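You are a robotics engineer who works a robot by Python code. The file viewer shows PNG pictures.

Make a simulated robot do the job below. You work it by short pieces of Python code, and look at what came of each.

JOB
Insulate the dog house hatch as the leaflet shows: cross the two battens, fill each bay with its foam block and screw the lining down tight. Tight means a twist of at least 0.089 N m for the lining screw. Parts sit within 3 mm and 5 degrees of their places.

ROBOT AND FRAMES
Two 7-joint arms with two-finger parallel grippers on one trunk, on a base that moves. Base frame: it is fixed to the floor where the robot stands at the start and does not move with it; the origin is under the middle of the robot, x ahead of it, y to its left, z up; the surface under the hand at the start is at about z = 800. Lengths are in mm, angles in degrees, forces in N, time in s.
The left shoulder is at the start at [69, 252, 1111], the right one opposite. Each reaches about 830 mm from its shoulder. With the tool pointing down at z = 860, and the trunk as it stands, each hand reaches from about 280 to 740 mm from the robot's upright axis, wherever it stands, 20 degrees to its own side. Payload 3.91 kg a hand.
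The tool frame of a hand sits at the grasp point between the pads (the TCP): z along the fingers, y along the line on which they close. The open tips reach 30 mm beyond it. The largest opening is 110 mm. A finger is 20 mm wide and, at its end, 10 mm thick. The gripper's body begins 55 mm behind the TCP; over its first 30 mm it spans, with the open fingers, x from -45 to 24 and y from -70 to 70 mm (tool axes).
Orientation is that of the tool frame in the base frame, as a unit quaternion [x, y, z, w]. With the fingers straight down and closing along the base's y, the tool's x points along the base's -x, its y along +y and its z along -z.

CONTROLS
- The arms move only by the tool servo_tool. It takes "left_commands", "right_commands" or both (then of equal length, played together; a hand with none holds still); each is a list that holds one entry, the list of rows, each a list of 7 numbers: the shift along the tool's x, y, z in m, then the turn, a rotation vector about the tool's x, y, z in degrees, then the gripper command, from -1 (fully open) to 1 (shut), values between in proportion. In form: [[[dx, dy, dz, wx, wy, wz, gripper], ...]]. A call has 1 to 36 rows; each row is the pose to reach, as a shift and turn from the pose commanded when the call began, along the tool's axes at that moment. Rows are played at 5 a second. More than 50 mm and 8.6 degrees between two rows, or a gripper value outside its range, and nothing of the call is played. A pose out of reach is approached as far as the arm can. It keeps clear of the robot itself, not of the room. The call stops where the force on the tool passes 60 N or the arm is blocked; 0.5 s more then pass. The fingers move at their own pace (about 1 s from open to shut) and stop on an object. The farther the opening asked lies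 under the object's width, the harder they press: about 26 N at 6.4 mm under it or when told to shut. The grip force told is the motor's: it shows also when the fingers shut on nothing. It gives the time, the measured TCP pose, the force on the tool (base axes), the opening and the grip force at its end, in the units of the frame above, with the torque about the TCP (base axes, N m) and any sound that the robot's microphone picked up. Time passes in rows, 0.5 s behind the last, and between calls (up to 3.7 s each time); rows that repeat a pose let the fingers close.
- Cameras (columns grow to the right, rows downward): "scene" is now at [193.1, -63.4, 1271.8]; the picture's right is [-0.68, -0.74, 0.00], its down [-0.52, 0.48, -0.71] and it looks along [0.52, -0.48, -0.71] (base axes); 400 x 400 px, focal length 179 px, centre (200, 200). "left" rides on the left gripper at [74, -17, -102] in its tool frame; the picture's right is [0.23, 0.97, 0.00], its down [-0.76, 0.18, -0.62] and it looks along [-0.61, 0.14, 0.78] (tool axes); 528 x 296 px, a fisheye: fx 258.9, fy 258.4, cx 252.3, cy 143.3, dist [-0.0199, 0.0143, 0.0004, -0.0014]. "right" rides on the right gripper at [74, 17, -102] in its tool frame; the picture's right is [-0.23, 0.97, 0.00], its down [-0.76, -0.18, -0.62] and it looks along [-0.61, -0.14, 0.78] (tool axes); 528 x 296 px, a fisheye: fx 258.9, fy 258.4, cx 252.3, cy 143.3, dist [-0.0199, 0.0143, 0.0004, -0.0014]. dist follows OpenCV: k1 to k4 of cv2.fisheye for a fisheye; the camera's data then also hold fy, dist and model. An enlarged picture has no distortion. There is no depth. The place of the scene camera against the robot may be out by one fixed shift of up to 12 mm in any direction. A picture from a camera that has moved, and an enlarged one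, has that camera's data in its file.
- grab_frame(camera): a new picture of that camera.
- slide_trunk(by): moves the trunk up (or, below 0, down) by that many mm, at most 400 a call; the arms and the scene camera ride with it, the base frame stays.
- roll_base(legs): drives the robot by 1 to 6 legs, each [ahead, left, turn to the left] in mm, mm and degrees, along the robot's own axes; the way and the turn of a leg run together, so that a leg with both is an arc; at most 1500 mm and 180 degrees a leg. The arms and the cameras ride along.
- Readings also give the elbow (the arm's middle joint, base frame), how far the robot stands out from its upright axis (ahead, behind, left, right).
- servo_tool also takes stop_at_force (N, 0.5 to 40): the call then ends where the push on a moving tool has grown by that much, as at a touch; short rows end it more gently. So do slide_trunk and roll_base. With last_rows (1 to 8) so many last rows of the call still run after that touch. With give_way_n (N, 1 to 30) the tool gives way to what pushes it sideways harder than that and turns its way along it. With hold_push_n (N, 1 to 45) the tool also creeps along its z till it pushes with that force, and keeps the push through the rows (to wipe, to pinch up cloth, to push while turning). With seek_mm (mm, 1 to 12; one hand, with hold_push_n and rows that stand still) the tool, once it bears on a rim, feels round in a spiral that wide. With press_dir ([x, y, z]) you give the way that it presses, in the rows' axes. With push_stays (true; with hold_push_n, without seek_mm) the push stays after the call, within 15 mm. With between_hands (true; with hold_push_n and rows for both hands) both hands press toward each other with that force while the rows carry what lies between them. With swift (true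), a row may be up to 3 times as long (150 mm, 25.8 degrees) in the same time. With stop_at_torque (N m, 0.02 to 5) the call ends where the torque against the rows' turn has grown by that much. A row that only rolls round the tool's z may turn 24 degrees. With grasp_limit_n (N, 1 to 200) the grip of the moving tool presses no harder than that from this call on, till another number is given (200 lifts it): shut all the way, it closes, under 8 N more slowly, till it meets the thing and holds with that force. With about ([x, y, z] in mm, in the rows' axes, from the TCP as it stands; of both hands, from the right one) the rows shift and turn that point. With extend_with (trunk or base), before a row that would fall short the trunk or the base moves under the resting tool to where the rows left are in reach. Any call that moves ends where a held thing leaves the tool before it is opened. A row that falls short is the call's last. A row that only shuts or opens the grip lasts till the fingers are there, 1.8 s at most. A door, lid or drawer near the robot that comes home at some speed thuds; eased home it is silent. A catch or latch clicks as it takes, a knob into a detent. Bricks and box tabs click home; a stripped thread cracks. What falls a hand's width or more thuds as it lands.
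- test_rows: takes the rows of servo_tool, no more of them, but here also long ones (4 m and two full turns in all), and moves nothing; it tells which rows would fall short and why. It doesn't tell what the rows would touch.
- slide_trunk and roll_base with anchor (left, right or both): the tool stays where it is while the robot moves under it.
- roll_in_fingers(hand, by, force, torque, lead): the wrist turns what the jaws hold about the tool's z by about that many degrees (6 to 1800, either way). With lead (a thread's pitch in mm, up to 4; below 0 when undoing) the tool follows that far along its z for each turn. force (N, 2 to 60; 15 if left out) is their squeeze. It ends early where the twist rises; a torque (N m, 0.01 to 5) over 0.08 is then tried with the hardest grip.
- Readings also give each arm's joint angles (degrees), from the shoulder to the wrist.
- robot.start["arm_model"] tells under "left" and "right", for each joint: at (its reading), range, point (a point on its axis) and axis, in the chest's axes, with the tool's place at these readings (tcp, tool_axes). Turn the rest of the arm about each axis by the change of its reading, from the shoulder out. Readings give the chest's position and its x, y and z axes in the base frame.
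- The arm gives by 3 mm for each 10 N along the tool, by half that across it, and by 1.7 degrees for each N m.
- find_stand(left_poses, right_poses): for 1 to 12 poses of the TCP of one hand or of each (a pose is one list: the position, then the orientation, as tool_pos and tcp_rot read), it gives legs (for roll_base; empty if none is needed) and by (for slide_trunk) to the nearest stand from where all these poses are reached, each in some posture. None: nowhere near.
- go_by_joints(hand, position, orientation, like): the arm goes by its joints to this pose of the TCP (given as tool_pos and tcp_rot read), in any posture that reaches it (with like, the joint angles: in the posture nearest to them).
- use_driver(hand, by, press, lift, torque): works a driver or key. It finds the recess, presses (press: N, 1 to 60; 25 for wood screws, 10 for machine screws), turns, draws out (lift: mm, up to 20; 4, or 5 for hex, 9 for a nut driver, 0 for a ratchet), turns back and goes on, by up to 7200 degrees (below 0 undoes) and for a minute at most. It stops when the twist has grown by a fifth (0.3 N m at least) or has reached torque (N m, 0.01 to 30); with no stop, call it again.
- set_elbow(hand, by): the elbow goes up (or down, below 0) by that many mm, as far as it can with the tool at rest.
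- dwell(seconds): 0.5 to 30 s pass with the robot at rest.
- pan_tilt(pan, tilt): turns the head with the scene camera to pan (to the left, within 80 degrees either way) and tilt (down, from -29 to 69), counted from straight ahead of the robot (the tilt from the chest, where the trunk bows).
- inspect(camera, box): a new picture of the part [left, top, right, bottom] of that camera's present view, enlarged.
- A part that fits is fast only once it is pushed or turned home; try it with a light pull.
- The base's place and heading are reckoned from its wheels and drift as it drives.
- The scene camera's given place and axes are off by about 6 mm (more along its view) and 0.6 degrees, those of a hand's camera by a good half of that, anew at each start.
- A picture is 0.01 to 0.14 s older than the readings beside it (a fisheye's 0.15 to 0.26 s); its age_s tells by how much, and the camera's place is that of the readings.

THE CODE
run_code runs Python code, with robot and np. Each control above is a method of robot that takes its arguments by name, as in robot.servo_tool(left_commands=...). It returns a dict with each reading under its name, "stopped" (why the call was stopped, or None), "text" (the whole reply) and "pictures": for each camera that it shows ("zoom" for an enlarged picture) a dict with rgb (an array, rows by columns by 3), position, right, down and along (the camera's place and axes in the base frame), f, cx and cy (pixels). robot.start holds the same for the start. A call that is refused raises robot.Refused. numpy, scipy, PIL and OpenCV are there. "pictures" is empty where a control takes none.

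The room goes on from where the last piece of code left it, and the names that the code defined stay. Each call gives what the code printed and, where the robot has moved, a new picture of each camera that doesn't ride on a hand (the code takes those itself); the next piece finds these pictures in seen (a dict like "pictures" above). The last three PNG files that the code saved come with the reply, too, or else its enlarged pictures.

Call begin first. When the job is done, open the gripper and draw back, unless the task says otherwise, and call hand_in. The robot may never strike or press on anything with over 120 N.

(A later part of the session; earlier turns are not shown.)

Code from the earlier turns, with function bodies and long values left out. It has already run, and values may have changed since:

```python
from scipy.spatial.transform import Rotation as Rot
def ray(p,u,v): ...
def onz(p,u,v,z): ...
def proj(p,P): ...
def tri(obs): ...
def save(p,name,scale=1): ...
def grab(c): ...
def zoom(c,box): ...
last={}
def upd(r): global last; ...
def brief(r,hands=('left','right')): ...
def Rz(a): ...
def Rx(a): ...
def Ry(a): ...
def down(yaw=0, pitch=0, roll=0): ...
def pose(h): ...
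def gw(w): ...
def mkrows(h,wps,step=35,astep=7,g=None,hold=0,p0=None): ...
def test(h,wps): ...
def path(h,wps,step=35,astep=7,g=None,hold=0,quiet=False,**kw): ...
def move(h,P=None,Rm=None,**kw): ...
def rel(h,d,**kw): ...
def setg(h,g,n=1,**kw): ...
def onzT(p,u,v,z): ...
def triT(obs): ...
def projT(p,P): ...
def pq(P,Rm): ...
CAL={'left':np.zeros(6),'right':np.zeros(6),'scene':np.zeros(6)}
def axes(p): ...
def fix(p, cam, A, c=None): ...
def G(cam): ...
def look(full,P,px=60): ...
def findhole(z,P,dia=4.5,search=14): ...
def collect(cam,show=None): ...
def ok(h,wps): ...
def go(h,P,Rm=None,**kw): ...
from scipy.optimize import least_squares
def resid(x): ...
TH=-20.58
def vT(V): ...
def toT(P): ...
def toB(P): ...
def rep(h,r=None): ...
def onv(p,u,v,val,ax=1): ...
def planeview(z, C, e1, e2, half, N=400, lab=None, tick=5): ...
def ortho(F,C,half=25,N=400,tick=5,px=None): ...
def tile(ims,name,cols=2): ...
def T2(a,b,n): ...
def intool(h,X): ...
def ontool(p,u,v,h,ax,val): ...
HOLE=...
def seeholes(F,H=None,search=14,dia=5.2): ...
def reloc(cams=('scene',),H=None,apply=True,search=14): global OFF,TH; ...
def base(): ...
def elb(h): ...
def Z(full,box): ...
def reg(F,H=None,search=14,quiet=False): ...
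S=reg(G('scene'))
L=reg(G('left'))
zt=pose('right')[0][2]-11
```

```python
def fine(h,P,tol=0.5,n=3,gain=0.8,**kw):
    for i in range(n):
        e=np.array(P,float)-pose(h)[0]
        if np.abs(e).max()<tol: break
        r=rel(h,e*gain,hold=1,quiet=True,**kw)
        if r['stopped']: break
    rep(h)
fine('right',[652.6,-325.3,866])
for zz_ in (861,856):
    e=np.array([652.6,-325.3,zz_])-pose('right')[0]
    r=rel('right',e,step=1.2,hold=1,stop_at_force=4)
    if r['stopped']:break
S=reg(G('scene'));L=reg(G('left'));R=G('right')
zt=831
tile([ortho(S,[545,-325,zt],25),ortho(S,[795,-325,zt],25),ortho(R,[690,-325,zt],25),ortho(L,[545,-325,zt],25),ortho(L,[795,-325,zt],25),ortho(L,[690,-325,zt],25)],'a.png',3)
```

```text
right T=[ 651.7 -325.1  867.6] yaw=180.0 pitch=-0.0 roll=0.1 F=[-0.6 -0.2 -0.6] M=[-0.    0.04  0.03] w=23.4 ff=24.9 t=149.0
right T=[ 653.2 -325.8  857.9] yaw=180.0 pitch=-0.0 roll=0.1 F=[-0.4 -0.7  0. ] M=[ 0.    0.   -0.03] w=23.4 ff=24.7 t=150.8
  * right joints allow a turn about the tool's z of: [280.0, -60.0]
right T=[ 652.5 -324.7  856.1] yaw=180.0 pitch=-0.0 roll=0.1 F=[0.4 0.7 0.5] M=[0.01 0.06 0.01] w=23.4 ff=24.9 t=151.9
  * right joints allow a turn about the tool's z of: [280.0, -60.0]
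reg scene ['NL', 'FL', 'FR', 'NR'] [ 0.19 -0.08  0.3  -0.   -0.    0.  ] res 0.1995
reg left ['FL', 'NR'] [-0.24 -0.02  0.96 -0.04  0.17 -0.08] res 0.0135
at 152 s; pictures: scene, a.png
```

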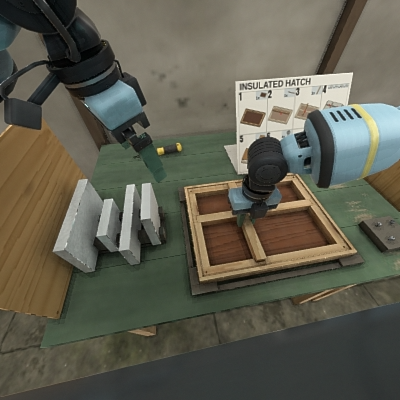

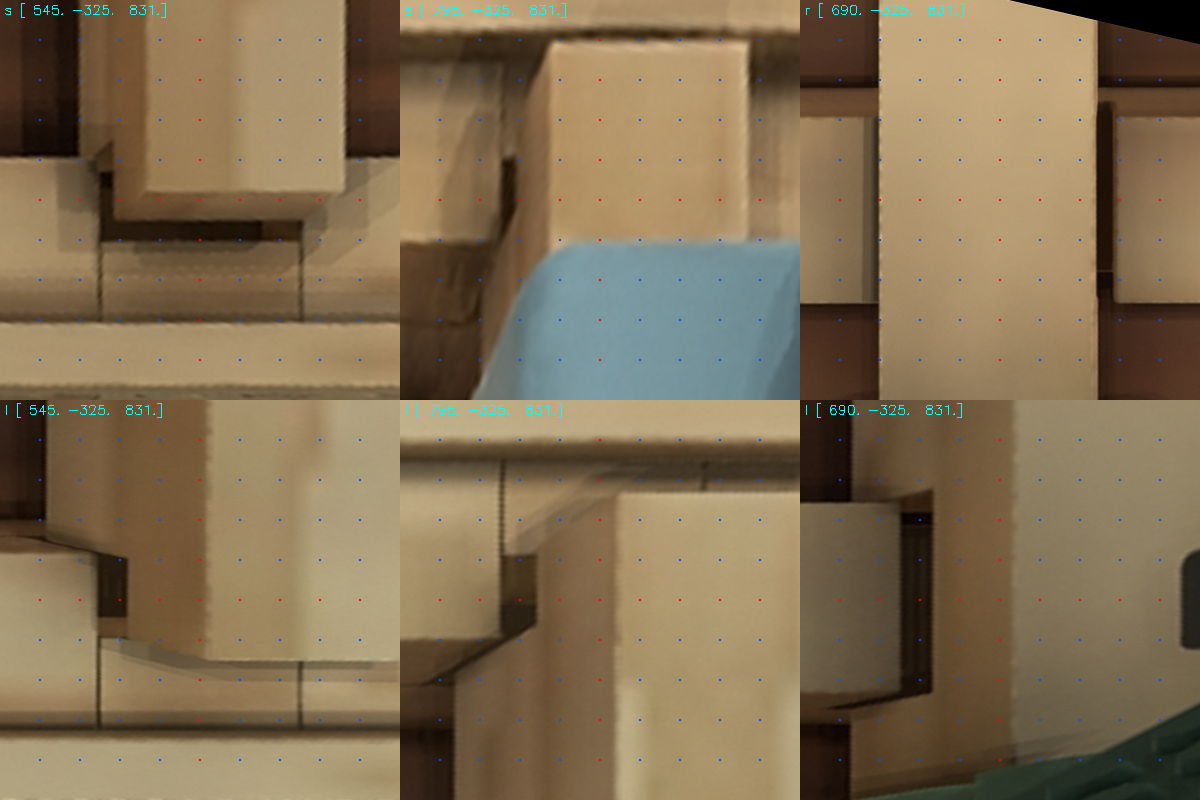

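```python
for zz_ in (850,845,840):
    e=np.array([652.3,-325.0,zz_])-pose('right')[0]; e[:2]*=0.6
    r=rel('right',e,step=1.0,hold=1,stop_at_force=5)
    if r['stopped']:break
S=reg(G('scene'));L=reg(G('left'));R=G('right')
zt=831
tile([ortho(S,[545,-325,zt],25),ortho(S,[795,-325,zt],25),ortho(R,[690,-325,zt],25),ortho(L,[545,-325,zt],25),ortho(L,[795,-325,zt],25),ortho(L,[690,-325,zt],25)],'a.png',3)
```

```text
right T=[ 652.3 -324.9  852.2] yaw=180.0 pitch=0.1 roll=0.1 F=[ 3.2 -1.6  2.7] M=[0.01 0.11 0.01] w=23.4 ff=24.5 t=153.7
  * right joints allow a turn about the tool's z of: [280.0, -60.0]
right T=[ 652.2 -325.   852.1] yaw=180.0 pitch=0.1 roll=0.1 F=[ 1.6 -0.8  0.5] M=[0.03 0.04 0.01] w=23.4 ff=24.7 t=155.1 STOP=stopped in row 4 (right hand): the force on the tool changed by as much as was asked; the commanded pose now lies on the row's line, as far along as the tool got
  * right joints allow a turn about the tool's z of: [280.0, -60.0] | stopped in row 4 (right hand): the force on the tool changed by as much as was asked; the commanded pose now lies on the row's line, as far along as the tool got
reg scene ['NL', 'FL', 'FR', 'NR'] [ 0.08 -0.33  0.26 -0.03 -0.    0.  ] res 0.18
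reg left ['FL', 'NR'] [-0.35 -0.06  1.14 -0.03  0.19 -0.08] res 0.015
at 155 s; pictures: scene, a.png
```

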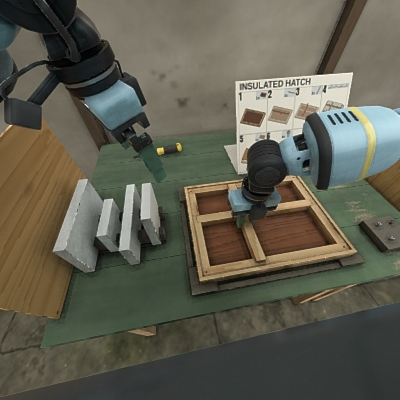

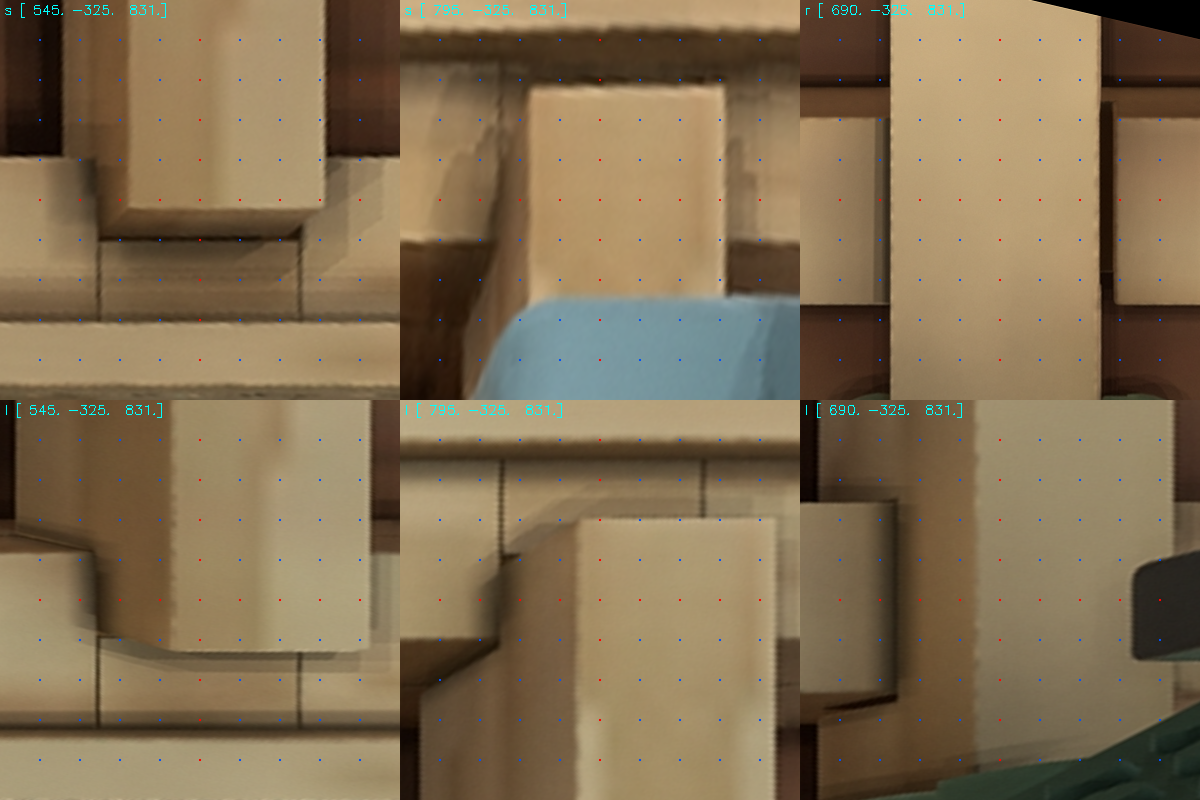

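```python
r=rel('right',[0,-0.9,0.3],hold=2)
r=rel('right',[0,0,-6],step=1.0,hold=1,stop_at_force=5)
if not r['stopped']: r=rel('right',[0,0,-7],step=1.0,hold=1,stop_at_force=6)
S=reg(G('scene'));L=reg(G('left'));R=G('right')
tile([ortho(S,[545,-325,zt],25),ortho(S,[795,-325,zt],25),ortho(R,[690,-325,zt],25),ortho(L,[545,-325,zt],25),ortho(L,[795,-325,zt],25),ortho(L,[690,-325,zt],25)],'a.png',3)
```

```text
right T=[ 652.2 -325.4  852.8] yaw=179.7 pitch=-0.2 roll=0.1 F=[ 2.5  0.7 -1.1] M=[ 0.01 -0.08 -0.16] w=23.4 ff=25.1 t=155.8
  * right joints allow a turn about the tool's z of: [280.0, -60.0]
right T=[ 651.3 -326.5  846.5] yaw=179.9 pitch=0.1 roll=0.2 F=[-0.1 -0.  -0.6] M=[0.   0.02 0.01] w=23.4 ff=25.4 t=157.4
  * right joints allow a turn about the tool's z of: [280.0, -60.0]
right T=[ 652.3 -326.5  840.5] yaw=179.9 pitch=-0.0 roll=0.0 F=[1.2 2.3 1.6] M=[ 0.03  0.07 -0.01] w=23.4 ff=25.2 t=159.2
  * right joints allow a turn about the tool's z of: [280.0, -60.0]
reg scene ['NL', 'FL', 'NR'] [ 0.21  0.    0.24  0.02 -0.02 -0.02] res 0.0075
reg left ['FL', 'NR'] [-0.37 -0.01  1.14 -0.04  0.18 -0.07] res 0.015
at 159 s; pictures: scene, a.png
```

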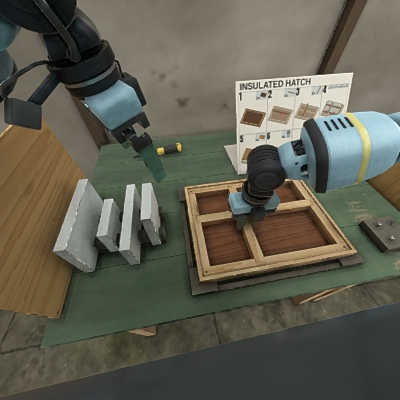

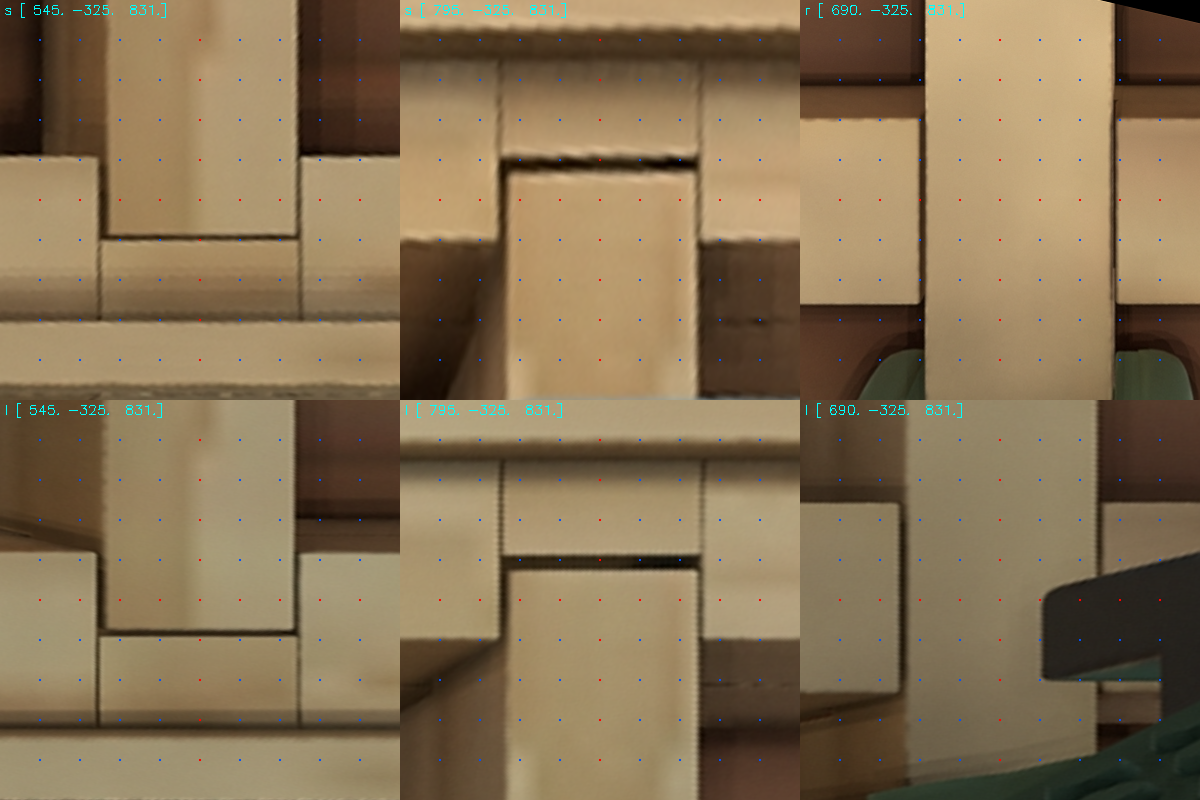

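```python
r=setg('right',gw(46),n=2)
r=rel('right',[0,0,70],step=20,hold=1)
r=path('right',[([620,-420,1050],down(90)),([560,-480,1150],down(20))],hold=1);elb('right')
r=go('left',[560,0,1200],down(0),hold=1);elb('left')
reloc()
S=reg(G('scene'));save(ortho(S,[670,-370,831],215,900,tick=1000),'a.png')
r=upd(robot.roll_base(legs=[[-300,0,0]]));print(r['stopped'],base());rep('right');rep('left')
```

```text
right T=[ 649.8 -327.7  839.6] yaw=179.9 pitch=0.1 roll=0.0 F=[ 0.3 -0.3  0.6] M=[-0.    0.01  0.05] w=46.1 ff=0.1 t=160.2
  * right joints allow a turn about the tool's z of: [280.0, -60.0]
right T=[ 651.  -326.8  907.1] yaw=179.9 pitch=-0.0 roll=0.0 F=[ 1.1  0.1 -0.1] M=[-0.01 -0.   -0.02] w=46.1 ff=0.0 t=161.5
  * right joints allow a turn about the tool's z of: [280.0, -60.0]
right T=[ 561.3 -481.4 1152. ] yaw=20.3 pitch=0.2 roll=0.1 F=[1.4 0.1 0.7] M=[ 0.01 -0.02  0.  ] w=46.1 ff=0.1 t=166.6
  * right joints allow a turn about the tool's z of: [170.0, -200.0]
right elbow [ 353. -687. 1244.] joints [1.5, 113.0, 60.3, 118.1, 123.7, -105.1, 29.6] chest [ 249. -141. 1125.]
NOT OK left hand would fall short: row 3 (row 3: the arm would meet the robot's body; short by 28.0 mm and 9.0 degrees; the last pose is in reach with the trunk moved by 50.0 mm; with extend_with the robot looks for a place from which the rows are in reach)
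left elbow [ 572.  224. 1184.] joints [129.6, 24.5, -76.1, 100.2, -80.3, 94.7, -162.1] chest [ 249. -141. 1125.]
scene NL [-0.16  0.24]; scene FL [-0.12  0.16]; scene FR [0.07 0.22]; scene NR [-0.36  0.04]; dth 0.003 shift [-0.14  0.16]
reg scene ['NL', 'FL', 'FR', 'NR'] [ 0.26  0.1   0.03  0.01 -0.02  0.01] res 0.1815
None (array([-107.7, -139.9]), np.float64(0.2))
right T=[ 254.5 -482.1 1152.6] yaw=20.3 pitch=0.2 roll=0.1 F=[ 0.1 -0.2 -1.3] M=[-0.02 -0.01  0.04] w=46.1 ff=0.1 t=169.0
left T=[ 373.9  -93.3 1089.7] yaw=-60.3 pitch=12.1 roll=0.1 F=[-0.2 -0.2  0.5] M=[-0.02 -0.02  0.05] w=109.9 ff=0.0 t=169.0
at 169 s; pictures: scene, a.png
```

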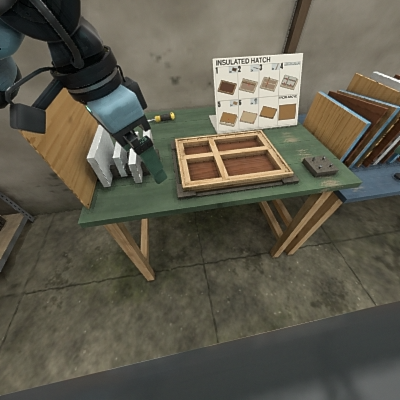

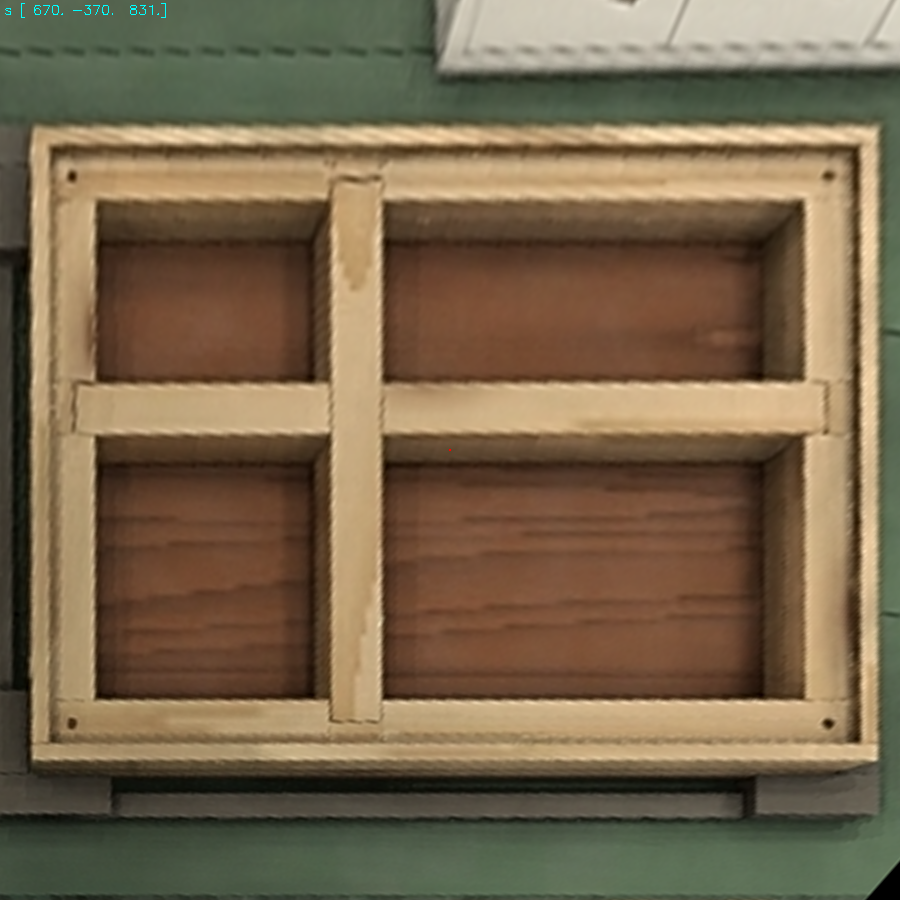

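```python
class Fail(Exception): pass
def go(h,P,Rm=None,**kw):
    if not ok(h,[(P,Rm)]): raise Fail('unreachable')
    kw.setdefault('hold',1)
    r=move(h,P,Rm,**kw)
    return r
r=upd(robot.pan_tilt(pan=75,tilt=35)); c2=G('scene');save(c2,'a.png',2)
r=go('left',[300,200,1190],down(20));elb('left')
P=toB([300,-480,1120]);q=Rot.from_matrix(Rz(TH)@down(0)).as_quat()
r=upd(robot.go_by_joints(hand='right',position=[float(v) for v in P],orientation=[float(v) for v in q],like=[135,40,80,100,70,100,110]));rep('right',r);elb('right')
```

```text
left T=[ 299.9  200.4 1189.3] yaw=20.0 pitch=-0.2 roll=0.1 F=[ 1.  -0.1 -0.6] M=[-0.03 -0.03  0.  ] w=109.9 ff=0.0 t=174.1
  * left joints allow a turn about the tool's z of: [60.0, -280.0]
left elbow [ 105.  390. 1236.] joints [158.6, 61.4, -92.7, 104.9, -61.2, 115.6, -110.4] chest [ -55. -142. 1125.]
right T=[ 299.8 -480.  1121. ] yaw=0.1 pitch=0.1 roll=0.0 F=[ 0.1  0.4 -0.8] M=[-0.02  0.   -0.01] w=46.1 ff=0.1 t=175.9
right elbow [  31. -634. 1339.] joints [17.6, 131.3, 24.4, 114.2, 130.8, -81.6, 34.4] chest [ -54. -141. 1125.]
at 176 s; pictures: scene, a.png
```

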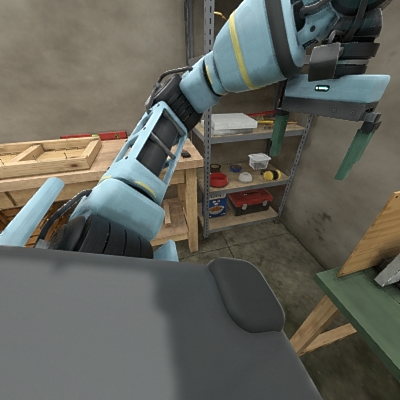

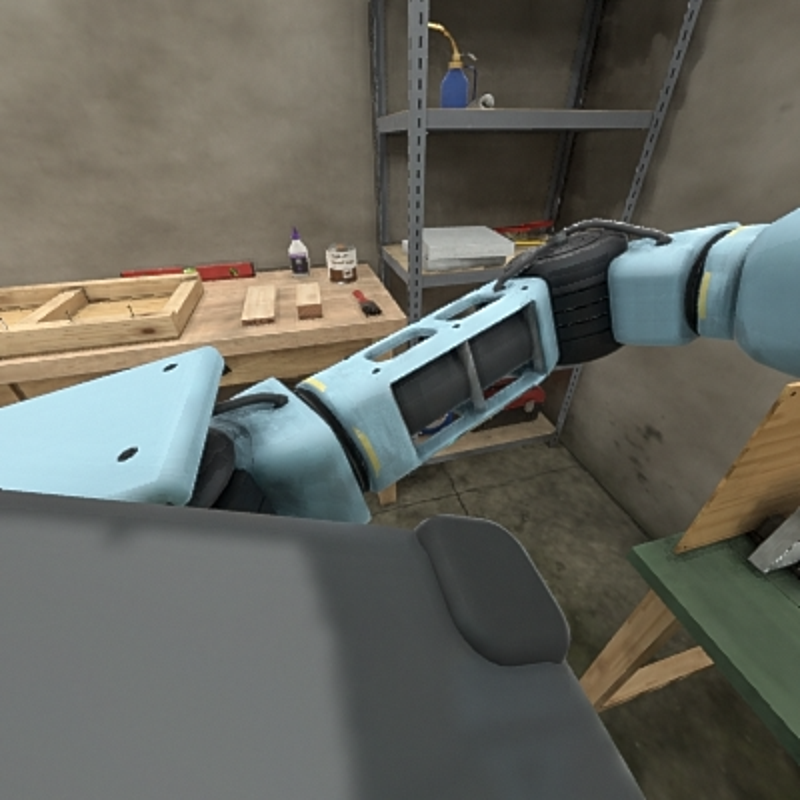

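```python
AM=robot.start['arm_model']
def fk(h,q,pts=False):
    m=AM[h]; Rm=np.eye(3); t=np.zeros(3); out=[]
    for i in range(7):
        a=np.array(m['axis'][i]);a/=np.linalg.norm(a);p=np.array(m['point'][i])
        out.append(Rm@p+t)
        Ri=Rot.from_rotvec(a*np.radians(q[i]-m['at'][i])).as_matrix()
        t=Rm@(p-Ri@p)+t; Rm=Rm@Ri
    P=Rm@np.array(m['tcp'])+t; A=Rm@np.array(m['tool_axes']).T
    return (P,A,np.array(out)) if pts else (P,A)
def chest():
    return toT(last['chest position']), Rz(TH).T@np.array(last['chest axes']).T
def fkT(h,q,ch=None):
    c,C=chest() if ch is None else ch; P,A,pts=fk(h,q,True); return c+C@P,C@A,c+pts@C.T
print(fkT('right',last['right_joint angles'])[:2],pose('right'))
def ik(h,P,Rm,q0,ch=None,w=0.02):
    lo,hi=np.array(AM[h]['range']).T;q0=np.array(q0,float)
    def f(q):
        p,A,_=fkT(h,q,ch); return np.r_[p-P,3*Rot.from_matrix(A.T@Rm).as_rotvec(degrees=True),w*(q-q0)]
    s=least_squares(f,np.clip(q0,lo+1.1,hi-1.1),bounds=(lo+1,hi-1)); return s.x,np.abs(s.fun[:6]).max()
rng=np.random.default_rng(0);lo,hi=np.array(AM['right']['range']).T
for i in range(25):
    q,e=ik('right',np.array([300,-480,1120]),down(0),rng.uniform(lo,hi))
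    if e<1: print(q.round(0),fkT('right',q)[2][3].round(0))
print('bench',onzT(c2,390/2,503/2,0),'shelf',onzT(c2,555/2,445/2,0))
```

```text
(array([ 300.69, -480.17, 1119.55]), array([[-1.,  0., -0.],
       [ 0.,  1.,  0.],
       [ 0.,  0., -1.]])) (array([ 299.81, -479.96, 1121.  ]), array([[-1., -0.,  0.],
       [-0.,  1.,  0.],
       [-0.,  0., -1.]]))
[ -20.  114.   76.  114.  -65.  105. -130.] [  89. -686. 1217.]
[ 138.   66.  -77.  114.  -69.  114. -126.] [ 114. -686. 1175.]
[  24.  145.   10.  114.  -37.   71. -157.] [  18. -578. 1388.]
[ 24. 146.   9. 114. 143. -70.  22.] [  18. -575. 1390.]
[ 20. 136.  19. 114. 134. -78.  31.] [  28. -618. 1354.]
[ 138.   66.  -77.  114.  111. -114.   54.] [ 114. -686. 1175.]
[ 138.   66.  -77.  114.  111. -114.   54.] [ 114. -686. 1175.]
[ 10. 124.  37. 114. 125. -89.  40.] [  49. -660. 1298.]
[ 138.   66.  -77.  114.  -69.  114. -126.] [ 114. -686. 1175.]
[ -31.  113.   89.  114.  113. -109.   52.] [ 101. -687. 1196.]
bench [258.93 960.73   0.  ] shelf [1187.16 1091.06    0.  ]
at 176 s; pictures: none, as the robot has not moved
```

```python
Pt=np.array([270,-480,1080.]);q,e=ik('right',Pt,down(0),[135,55,-80,110,-70,105,-120]);print(q,e)
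def goj(h,P,Rm,like):
    r=upd(robot.go_by_joints(hand=h,position=[float(v) for v in toB(P)],orientation=[float(v) for v in Rot.from_matrix(Rz(TH)@Rm).as_quat()],like=[float(v) for v in like]));rep(h,r);elb(h);return r
r=goj('right',Pt,down(0),q)
r=upd(robot.pan_tilt(pan=0,tilt=45))
```

```text
[ 135.78   72.43  -79.07  124.11  -69.46  109.23 -124.16] 0.0017670528801545515
right T=[ 268.5 -481.  1079.6] yaw=-0.2 pitch=-0.1 roll=0.1 F=[-1.  -0.7 -0.2] M=[-0.01 -0.01 -0.01] w=46.1 ff=0.0 t=181.9
right elbow [  85. -699. 1158.] joints [135.8, 72.5, -80.0, 124.1, -69.8, 108.7, -124.2] chest [ -56. -141. 1128.]
at 184 s; pictures: scene
```

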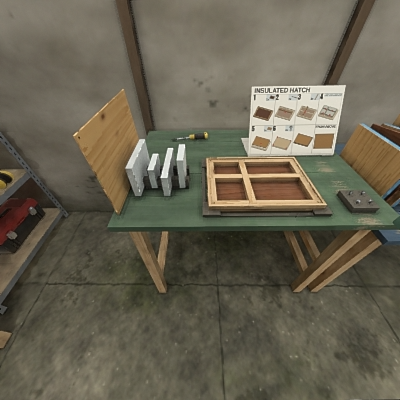

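```python
def Rp(th,yaw=-90): return Ry(-(90-th))@down(yaw)
def chAt(bu,bv,dz=0,hd=0):
    c,C=chest(); b=base()[0]
    return np.array([bu,bv,0])+Rz(hd)@(c-np.array([b[0],b[1],0]))+[0,0,dz],Rz(hd)@C
def show(h,P,Rm,bu,bv,q0,hd=0):
    ch=chAt(bu,bv,hd=hd);q,e=ik(h,np.array(P,float),Rm,q0,ch);pts=fkT(h,q,ch)[2]
    print((bu,bv),'err',round(e,1),'q',q.round(0),'elbow',pts[3].round(0),'wrist',pts[5].round(0));return q
qn=[120,30,-90,90,-80,85,-60]
print('place near-left')
for b in [(120,-100),(60,-100),(0,-100),(60,-200)]: show('right',[553,-256,897],Rp(35),*b,qn)
print('near-right')
for b in [(120,-200),(60,-100),(60,-250)]: show('right',[553,-438,897],Rp(35),*b,qn)
print('far')
for b in [(160,-100),(120,-100),(60,-100)]: show('right',[702,-256,873],Rp(35),*b,qn); show('right',[702,-438,873],Rp(35),*b,qn)
print('pick')
for b in [(160,-100),(120,0),(200,0),(200,100)]: show('right',[695,-72,950],down(0),*b,qn); show('right',[695,85,950],Rx(13)@down(0),*b,qn)
```

```text
place near-left
(120, -100) err 3.9 q [ 122.   36. -122.  143. -163.   94.   28.] elbow [ 474. -528. 1122.] wrist [ 402. -252. 1005.]
(60, -100) err 0.1 q [ 116.   42. -112.  134. -163.   86.   15.] elbow [ 397. -552. 1095.] wrist [ 397. -256. 1006.]
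(0, -100) err 0.0 q [ 102.   42.  -94.  123. -163.   80.   -0.] elbow [ 326. -554. 1044.] wrist [ 397. -256. 1006.]
(60, -200) err 0.0 q [ 103.   24.  -98.  125. -163.   98.   10.] elbow [ 434. -561. 1034.] wrist [ 397. -256. 1006.]
near-right
(120, -200) err 20.1 q [ 138.   48. -140.  143. -163.   76.   27.] elbow [ 421. -687. 1178.] wrist [ 426. -427. 1011.]
(60, -100) err 0.3 q [  62.   77.  -54.  135. -163.   58.  -17.] elbow [ 200. -671. 1047.] wrist [ 398. -438. 1006.]
(60, -250) err 0.2 q [ 129.   43. -127.  136. -163.   78.   24.] elbow [ 389. -711. 1150.] wrist [ 398. -438. 1006.]
far
(160, -100) err 0.1 q [ 118.   38. -116.  123. -163.   76.   17.] elbow [ 508. -537. 1103.] wrist [ 546. -256.  982.]
(160, -100) err 0.2 q [  70.   70.  -62.  124. -163.   55.  -19.] elbow [ 333. -657. 1026.] wrist [ 546. -438.  982.]
(120, -100) err 0.1 q [ 108.   40. -102.  115. -163.   73.    5.] elbow [ 459. -541. 1062.] wrist [ 546. -256.  982.]
(120, -100) err 0.0 q [  92.   67.  -83.  116. -161.   51.  -15.] elbow [ 331. -648. 1052.] wrist [ 546. -438.  982.]
(60, -100) err 0.0 q [  98.   36.  -87.  102. -162.   68.   -9.] elbow [ 399. -524. 1021.] wrist [ 546. -256.  982.]
(60, -100) err 0.0 q [  92.   60.  -80.  103. -155.   47.  -23.] elbow [ 307. -624. 1038.] wrist [ 546. -438.  982.]
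pick
(160, -100) err 0.0 q [ 123.    5.  -92.   75.  -85.   89. -110.] elbow [ 563. -351. 1142.] wrist [ 695.  -72. 1140.]
(160, -100) err 0.0 q [ 120.  -17.  -89.   47.  -84.   80. -115.] elbow [ 538. -223. 1127.] wrist [ 695.   42. 1135.]
(120, 0) err 0.0 q [ 122.   18.  -93.   78.  -86.   89. -120.] elbow [ 515. -323. 1141.] wrist [ 695.  -72. 1140.]
(120, 0) err 0.0 q [ 119.   -2.  -88.   60.  -84.   81. -119.] elbow [ 521. -213. 1125.] wrist [ 695.   42. 1135.]
(200, 0) err 0.0 q [ 123.   24.  -92.   99.  -86.   89. -105.] elbow [ 585. -361. 1142.] wrist [ 695.  -72. 1140.]
(200, 0) err 0.0 q [ 120.    5.  -89.   84.  -86.   79. -102.] elbow [ 604. -253. 1127.] wrist [ 695.   42. 1135.]
(200, 100) err 0.0 q [ 123.   40.  -92.  106.  -87.   90. -114.] elbow [ 544. -342. 1139.] wrist [ 695.  -72. 1140.]
(200, 100) err 0.0 q [ 119.   22.  -88.   97.  -86.   80. -105.] elbow [ 590. -248. 1123.] wrist [ 695.   42. 1135.]
at 184 s; pictures: none, as the robot has not moved
```

```python
qf=[120,30,-90,90,90,-85,40]
for b in [(60,-100),(30,-150)]: show('right',[553,-256,897],Rp(35,90),*b,[120,30,-90,120,15,-85,15]);show('right',[553,-438,897],Rp(35,90),*b,[120,30,-90,120,15,-85,15])
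Pt=np.array([280,-400,1050.]);q,e=ik('right',Pt,down(0),[135,55,-80,110,105,-105,60]);print(q,e)
try:
    r=goj('right',Pt,down(0),q)
except robot.Refused as ex: print(ex)
```

```text
(60, -100) err 0.0 q [ 110.   43. -105.  134.   16.  -87.   11.] elbow [ 389. -558. 1072.] wrist [ 397. -256. 1006.]
(60, -100) err 0.0 q [ 109.   79. -105.  135.   14.  -56.   -5.] elbow [ 220. -674. 1097.] wrist [ 397. -438. 1006.]
(30, -150) err 0.0 q [ 110.   33. -103.  125.   19.  -88.   11.] elbow [ 391. -558. 1068.] wrist [ 397. -256. 1006.]
(30, -150) err 0.0 q [ 111.   67. -106.  131.   15.  -63.   -1.] elbow [ 254. -698. 1092.] wrist [ 397. -438. 1006.]
[ 131.99   60.71  -81.68  126.87  107.82 -101.91   68.67] 0.0019830539076792775
right T=[ 280.4 -399.6 1049.9] yaw=-0.0 pitch=-0.2 roll=0.3 F=[ 0.1 -0.3 -0.1] M=[-0.   -0.02 -0.01] w=46.1 ff=0.1 t=189.9
right elbow [ 146. -667. 1155.] joints [128.1, 60.4, -77.2, 126.9, 107.3, -103.7, 69.4] chest [ -56. -141. 1128.]
at 190 s; pictures: scene
```

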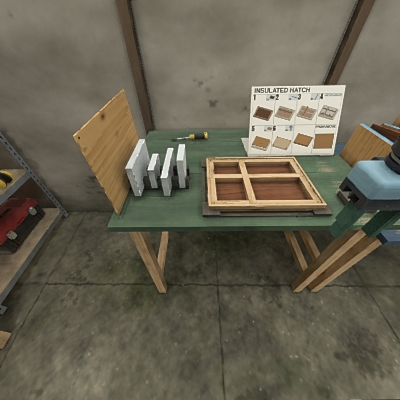

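```python
def drive(bu,bv,pan=0,tilt=50,rl=True,**kw):
    (u,v),hd=base(); d=Rz(-hd)@np.array([bu-u,bv-v,0])
    r=upd(robot.roll_base(legs=[[float(d[0]),float(d[1]),float(-hd)]],**kw))
    if r['stopped']: print('DRIVE STOP',r['stopped']); raise Fail('drive')
    upd(robot.pan_tilt(pan=pan,tilt=tilt))
    if rl: reloc()
    print('base',base())
r=go('right',[270,-330,1090],down(0),g=gw(44))
drive(150,-30,pan=-15)
r=go('right',[660,-100,1060],down(0),hold=2);elb('right')
R=G('right');S=reg(G('scene'));save(R,'R.png',2)
tile([ortho(R,[750,-72,938],25),ortho(R,[640,-72,938],25),ortho(S,[750,-72,938],25),ortho(S,[640,-72,938],25)],'a.png')
```

```text
right T=[ 266.8 -332.1 1087.6] yaw=-0.0 pitch=0.4 roll=-0.4 F=[ 0.8 -0.2  0.2] M=[ 0.    0.02 -0.01] w=44.2 ff=0.0 t=191.2
  * right joints allow a turn about the tool's z of: [100.0, -250.0]
scene NL [-1.31  2.25]; scene FL [-1.59  1.72]; scene NR [-2.09  2.01]; dth -0.098 shift [-1.66  2.  ]
base (array([156.2, -36.9]), np.float64(-0.81))
right T=[ 658.8 -101.3 1060.4] yaw=-0.0 pitch=-0.0 roll=0.1 F=[0.4 0.  0.3] M=[0.01 0.03 0.01] w=44.2 ff=0.0 t=196.4
  * right joints allow a turn about the tool's z of: [100.0, -240.0]
right elbow [ 535. -376. 1185.] joints [131.0, 20.0, -83.3, 89.9, 101.8, -100.7, 71.3] chest [ 205.  -37. 1125.]
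reg scene ['NL', 'FL', 'FR', 'NR'] [ 0.52  0.18 -0.02  0.02 -0.04  0.01] res 0.1665
at 196 s; pictures: scene, R.png, a.png
```

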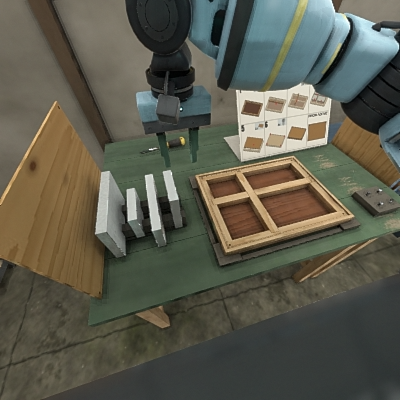

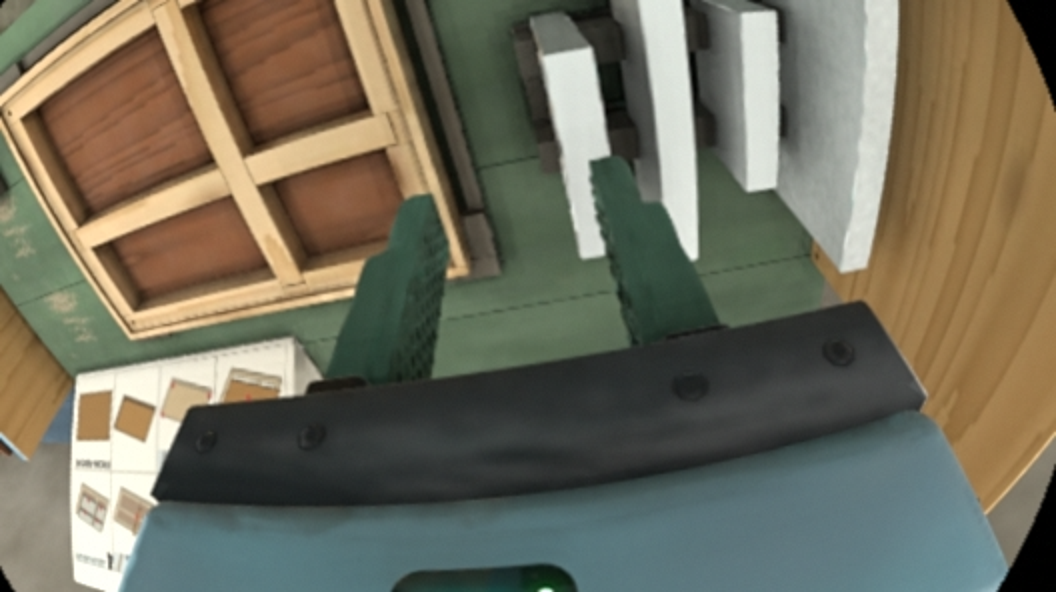

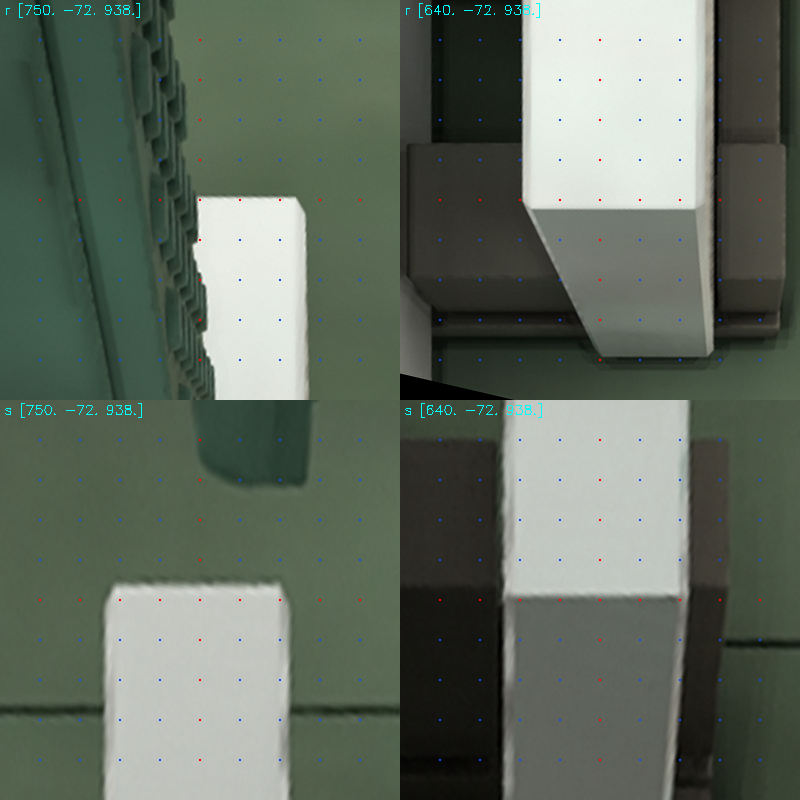

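```python
r=go('right',[695,-73,1000],down(0),hold=2)
r=go('right',[695,-73,951],down(0),hold=2,step=10,stop_at_force=3)
fine('right',[695,-73,951],tol=0.8,n=2)
r=setg('right',1.0,n=3,grasp_limit_n=10)
Pgr=pose('right')
r=rel('right',[0,0,70],step=8,hold=1,stop_at_force=4)
R=G('right');save(R,'R.png',2)
```

```text
right T=[695.3 -71.5 998.2] yaw=-0.0 pitch=-0.0 roll=0.1 F=[ 0.4 -0.7  0.4] M=[-0.02 -0.02 -0.01] w=44.2 ff=0.1 t=197.7
  * right joints allow a turn about the tool's z of: [100.0, -230.0]
right T=[696.3 -74.1 951.6] yaw=-0.0 pitch=-0.0 roll=0.1 F=[0.4 0.1 0.3] M=[0. 0. 0.] w=44.2 ff=0.0 t=200.2
  * right joints allow a turn about the tool's z of: [100.0, -230.0]
right T=[695.8 -73.3 950. ] yaw=-0.0 pitch=-0.0 roll=0.0 F=[ 1.  -0.5  0.4] M=[ 0.01 -0.01  0.  ] w=44.2 ff=0.0 t=201.6
right T=[695.9 -73.2 950. ] yaw=-0.0 pitch=-0.0 roll=0.0 F=[-0.4 -0.4  0.1] M=[ 0.    0.   -0.02] w=22.2 ff=9.7 t=203.6
  * right joints allow a turn about the tool's z of: [100.0, -240.0]
right T=[ 695.2  -72.3 1018.4] yaw=-0.0 pitch=-0.0 roll=0.0 F=[ 0.5  0.4 -0.2] M=[ 0.03  0.   -0.01] w=22.2 ff=10.3 t=206.8
  * right joints allow a turn about the tool's z of: [130.0, -230.0]
at 207 s; pictures: scene, R.png
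```

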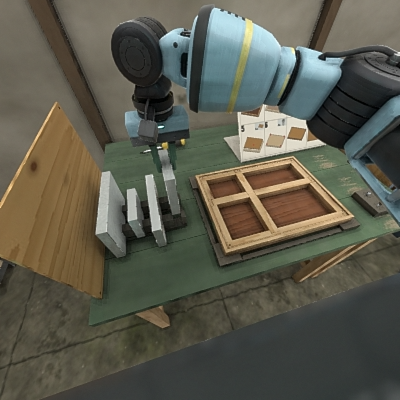

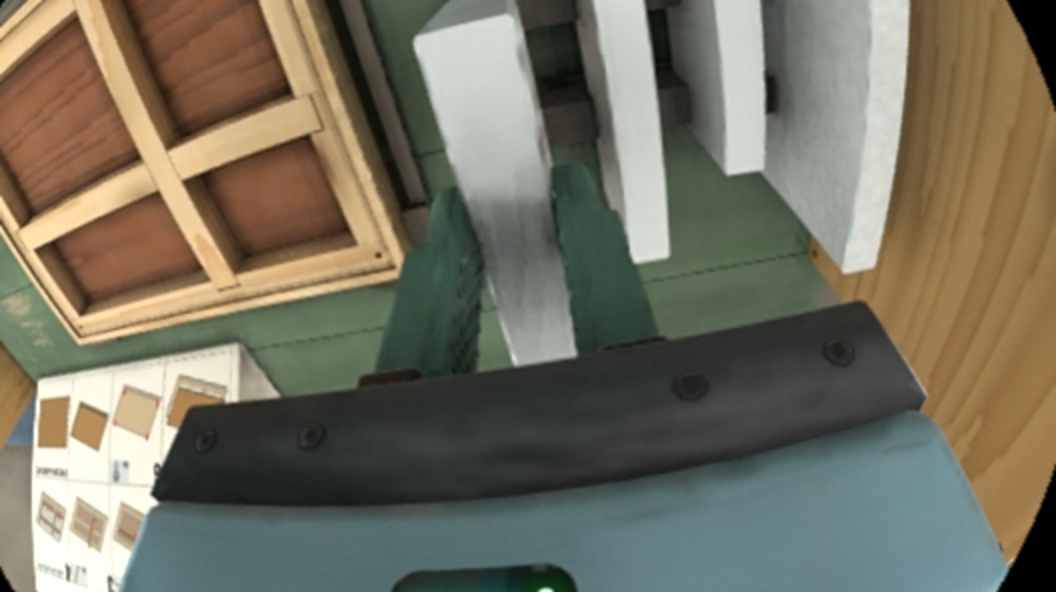

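```python
r=go('right',[695,-130,1040],down(0))
r=go('right',[680,-220,1040],down(90));elb('right')
drive(50,-130,pan=-10,tilt=45)
def placeP(W,vc,zend,th=35,gap=1.5,t=22.3,floor=809):
    a=np.radians(th); n=np.array([np.sin(a),0,np.cos(a)]); d=np.array([np.cos(a),0,-np.sin(a)])
    A=np.array([W-t*np.sin(a)-gap,vc,floor]); return A+n*t/2-zend*d
PP=placeP(677.7,-256.8,136);print(PP)
wp=[(PP+[30,0,110],Rp(60,90)),(PP+[-4,0,30],Rp(35,90))]
if ok('right',wp+[(PP,Rp(35,90)),(PP+[-60,0,20],Rp(35,90))]):
    r=path('right',wp,hold=2);elb('right')
S=reg(G('scene'));R=G('right');save(R,'R.png',2);save(look(S,[620,-256,860],110),'a.png',2)
```

```text
right T=[ 697.5 -127.7 1044.2] yaw=0.1 pitch=-0.0 roll=0.1 F=[ 0.5 -0.5 -0.7] M=[ 0.02 -0.02  0.01] w=22.2 ff=10.0 t=207.8
  * right joints allow a turn about the tool's z of: [110.0, -230.0]
right T=[ 677.1 -222.  1036.9] yaw=90.1 pitch=-0.0 roll=-0.3 F=[-0.4  0.1  0.1] M=[-0.02 -0.01  0.  ] w=22.2 ff=10.0 t=210.7
  * right joints allow a turn about the tool's z of: [200.0, -140.0]
right elbow [ 499. -463. 1153.] joints [125.1, 36.4, -79.7, 95.6, 96.5, -103.5, -30.1] chest [ 204.  -35. 1125.]
scene NL [-2.32 -0.67]; scene FL [-2.62 -0.9 ]; scene FR [-2.16 -0.83]; scene NR [-2.48 -0.7 ]; dth 0.002 shift [-2.4  -0.78]
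base (array([  53. , -131.1]), np.float64(-0.11))
[ 558.4  -256.8   896.14]
right T=[ 556.6 -256.8  926.1] yaw=90.1 pitch=0.1 roll=-55.1 F=[ 1.1 -0.9  0. ] M=[-0.01 -0.01 -0.01] w=22.2 ff=9.9 t=216.1
  * right joints allow a turn about the tool's z of: [250.0, -220.0]
right elbow [ 400. -562. 1074.] joints [111.6, 38.1, -99.2, 132.4, 22.0, -91.0, 8.4] chest [ 105. -130. 1124.]
reg scene ['NL', 'FL', 'FR'] [ 0.65 -0.48 -0.54 -0.04 -0.07  0.02] res 0.06
at 216 s; pictures: scene, R.png, a.png
```

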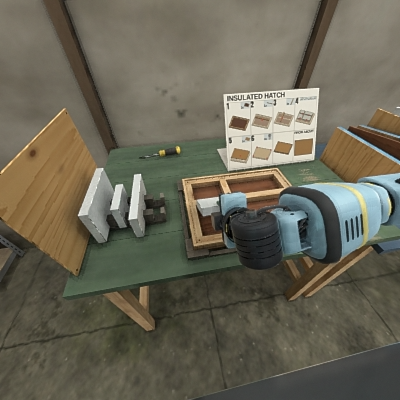

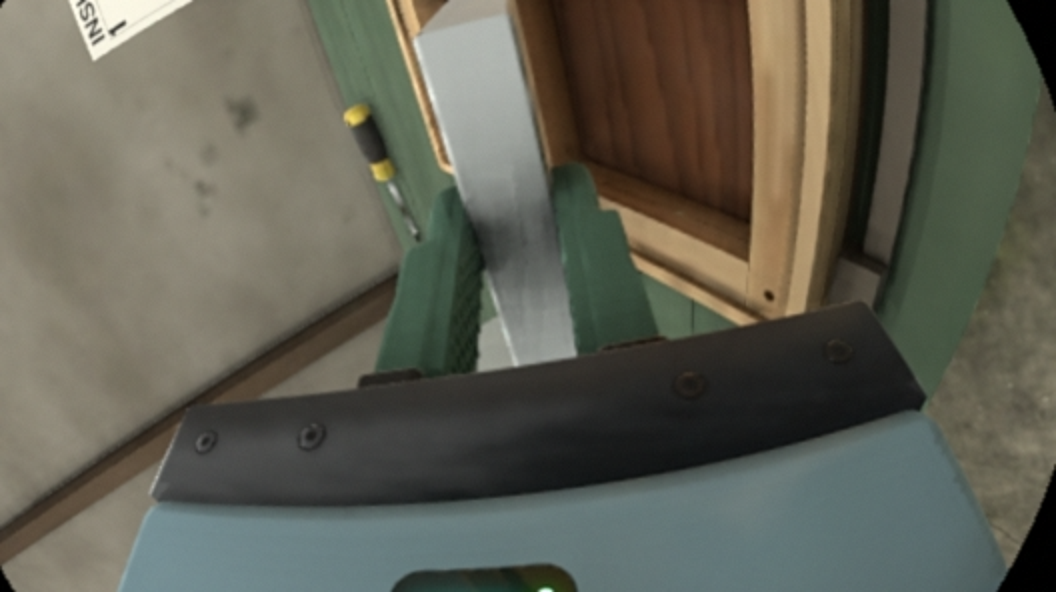

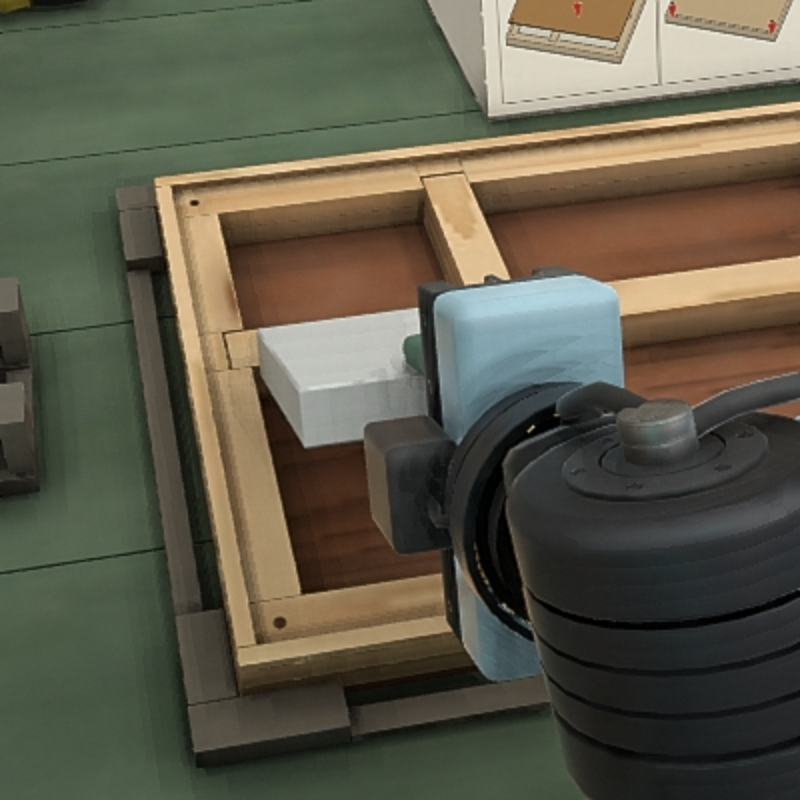

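```python
def faceview(F,h,xs,zs_,y,half=20,N=400):
    # views of the plane tool-y = y, round tool points (x,z); picture: up = tool z, right = tool x
    P,Rm=pose(h); ims=[]
    for x_,z_ in zip(xs,zs_):
        C=P+Rm@np.array([x_,y,z_]); z=look(F,C,50)
        ims.append(planeview(z,C,Rm[:,0],Rm[:,2],half,N,f"x{x_} z{z_} {C.round(1)}") if z is not None else np.zeros((N,N,3),np.uint8))
    return ims
P,Rm=pose('right');print(Rm.round(2))
ysg=np.sign(Rm[2,1])
tile(faceview(S,'right',[-55,-55],[136,11],11.2*ysg),'a.png')
```

```text
[[ 0.   -0.57  0.82]
 [-1.    0.    0.  ]
 [-0.   -0.82 -0.57]]
at 216 s; pictures: a.png
```

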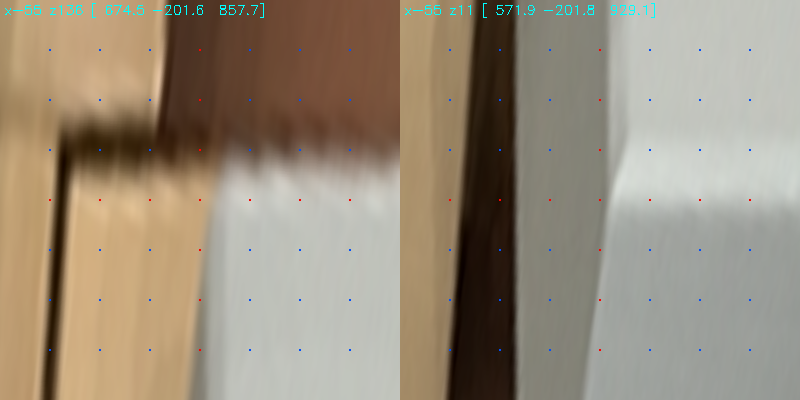

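```python
tgt=PP+[-3,1.0,0]
fine('right',tgt+[0,0,27],tol=0.5,n=2)
for dz in (18,9,1):
    e=tgt+[0,0,dz]-pose('right')[0]; e[:2]*=0.7
    r=rel('right',e,step=1.5,hold=1,stop_at_force=2.5)
    if r['stopped']:break
S=reg(G('scene'));R=G('right');save(R,'R.png',2);save(look(S,[630,-240,840],70),'a.png',2)
```

```text
right T=[ 555.1 -255.2  924.3] yaw=89.9 pitch=0.3 roll=-55.0 F=[ 0.7 -0.5 -0.5] M=[-0.03  0.03 -0.01] w=22.2 ff=9.5 t=217.1
right T=[ 554.5 -253.8  912.4] yaw=89.9 pitch=0.3 roll=-55.0 F=[-0.1  0.4 -0.3] M=[0.05 0.01 0.01] w=22.2 ff=9.9 t=218.9
  * right joints allow a turn about the tool's z of: [250.0, -220.0]
right T=[ 553.5 -255.7  906.5] yaw=90.1 pitch=0.1 roll=-54.8 F=[-0.2  0.8  0. ] M=[-0.    0.04  0.05] w=22.2 ff=9.7 t=220.4
  * right joints allow a turn about the tool's z of: [250.0, -220.0]
right T=[ 555.  -256.4  896.1] yaw=89.9 pitch=0.1 roll=-55.1 F=[0.3 0.6 0. ] M=[-0.03  0.04  0.01] w=22.2 ff=9.7 t=222.2
  * right joints allow a turn about the tool's z of: [250.0, -220.0]
reg scene ['NL', 'FL', 'FR'] [ 0.7  -0.51 -0.83 -0.03 -0.07  0.02] res 0.072
at 222 s; pictures: scene, R.png, a.png
```

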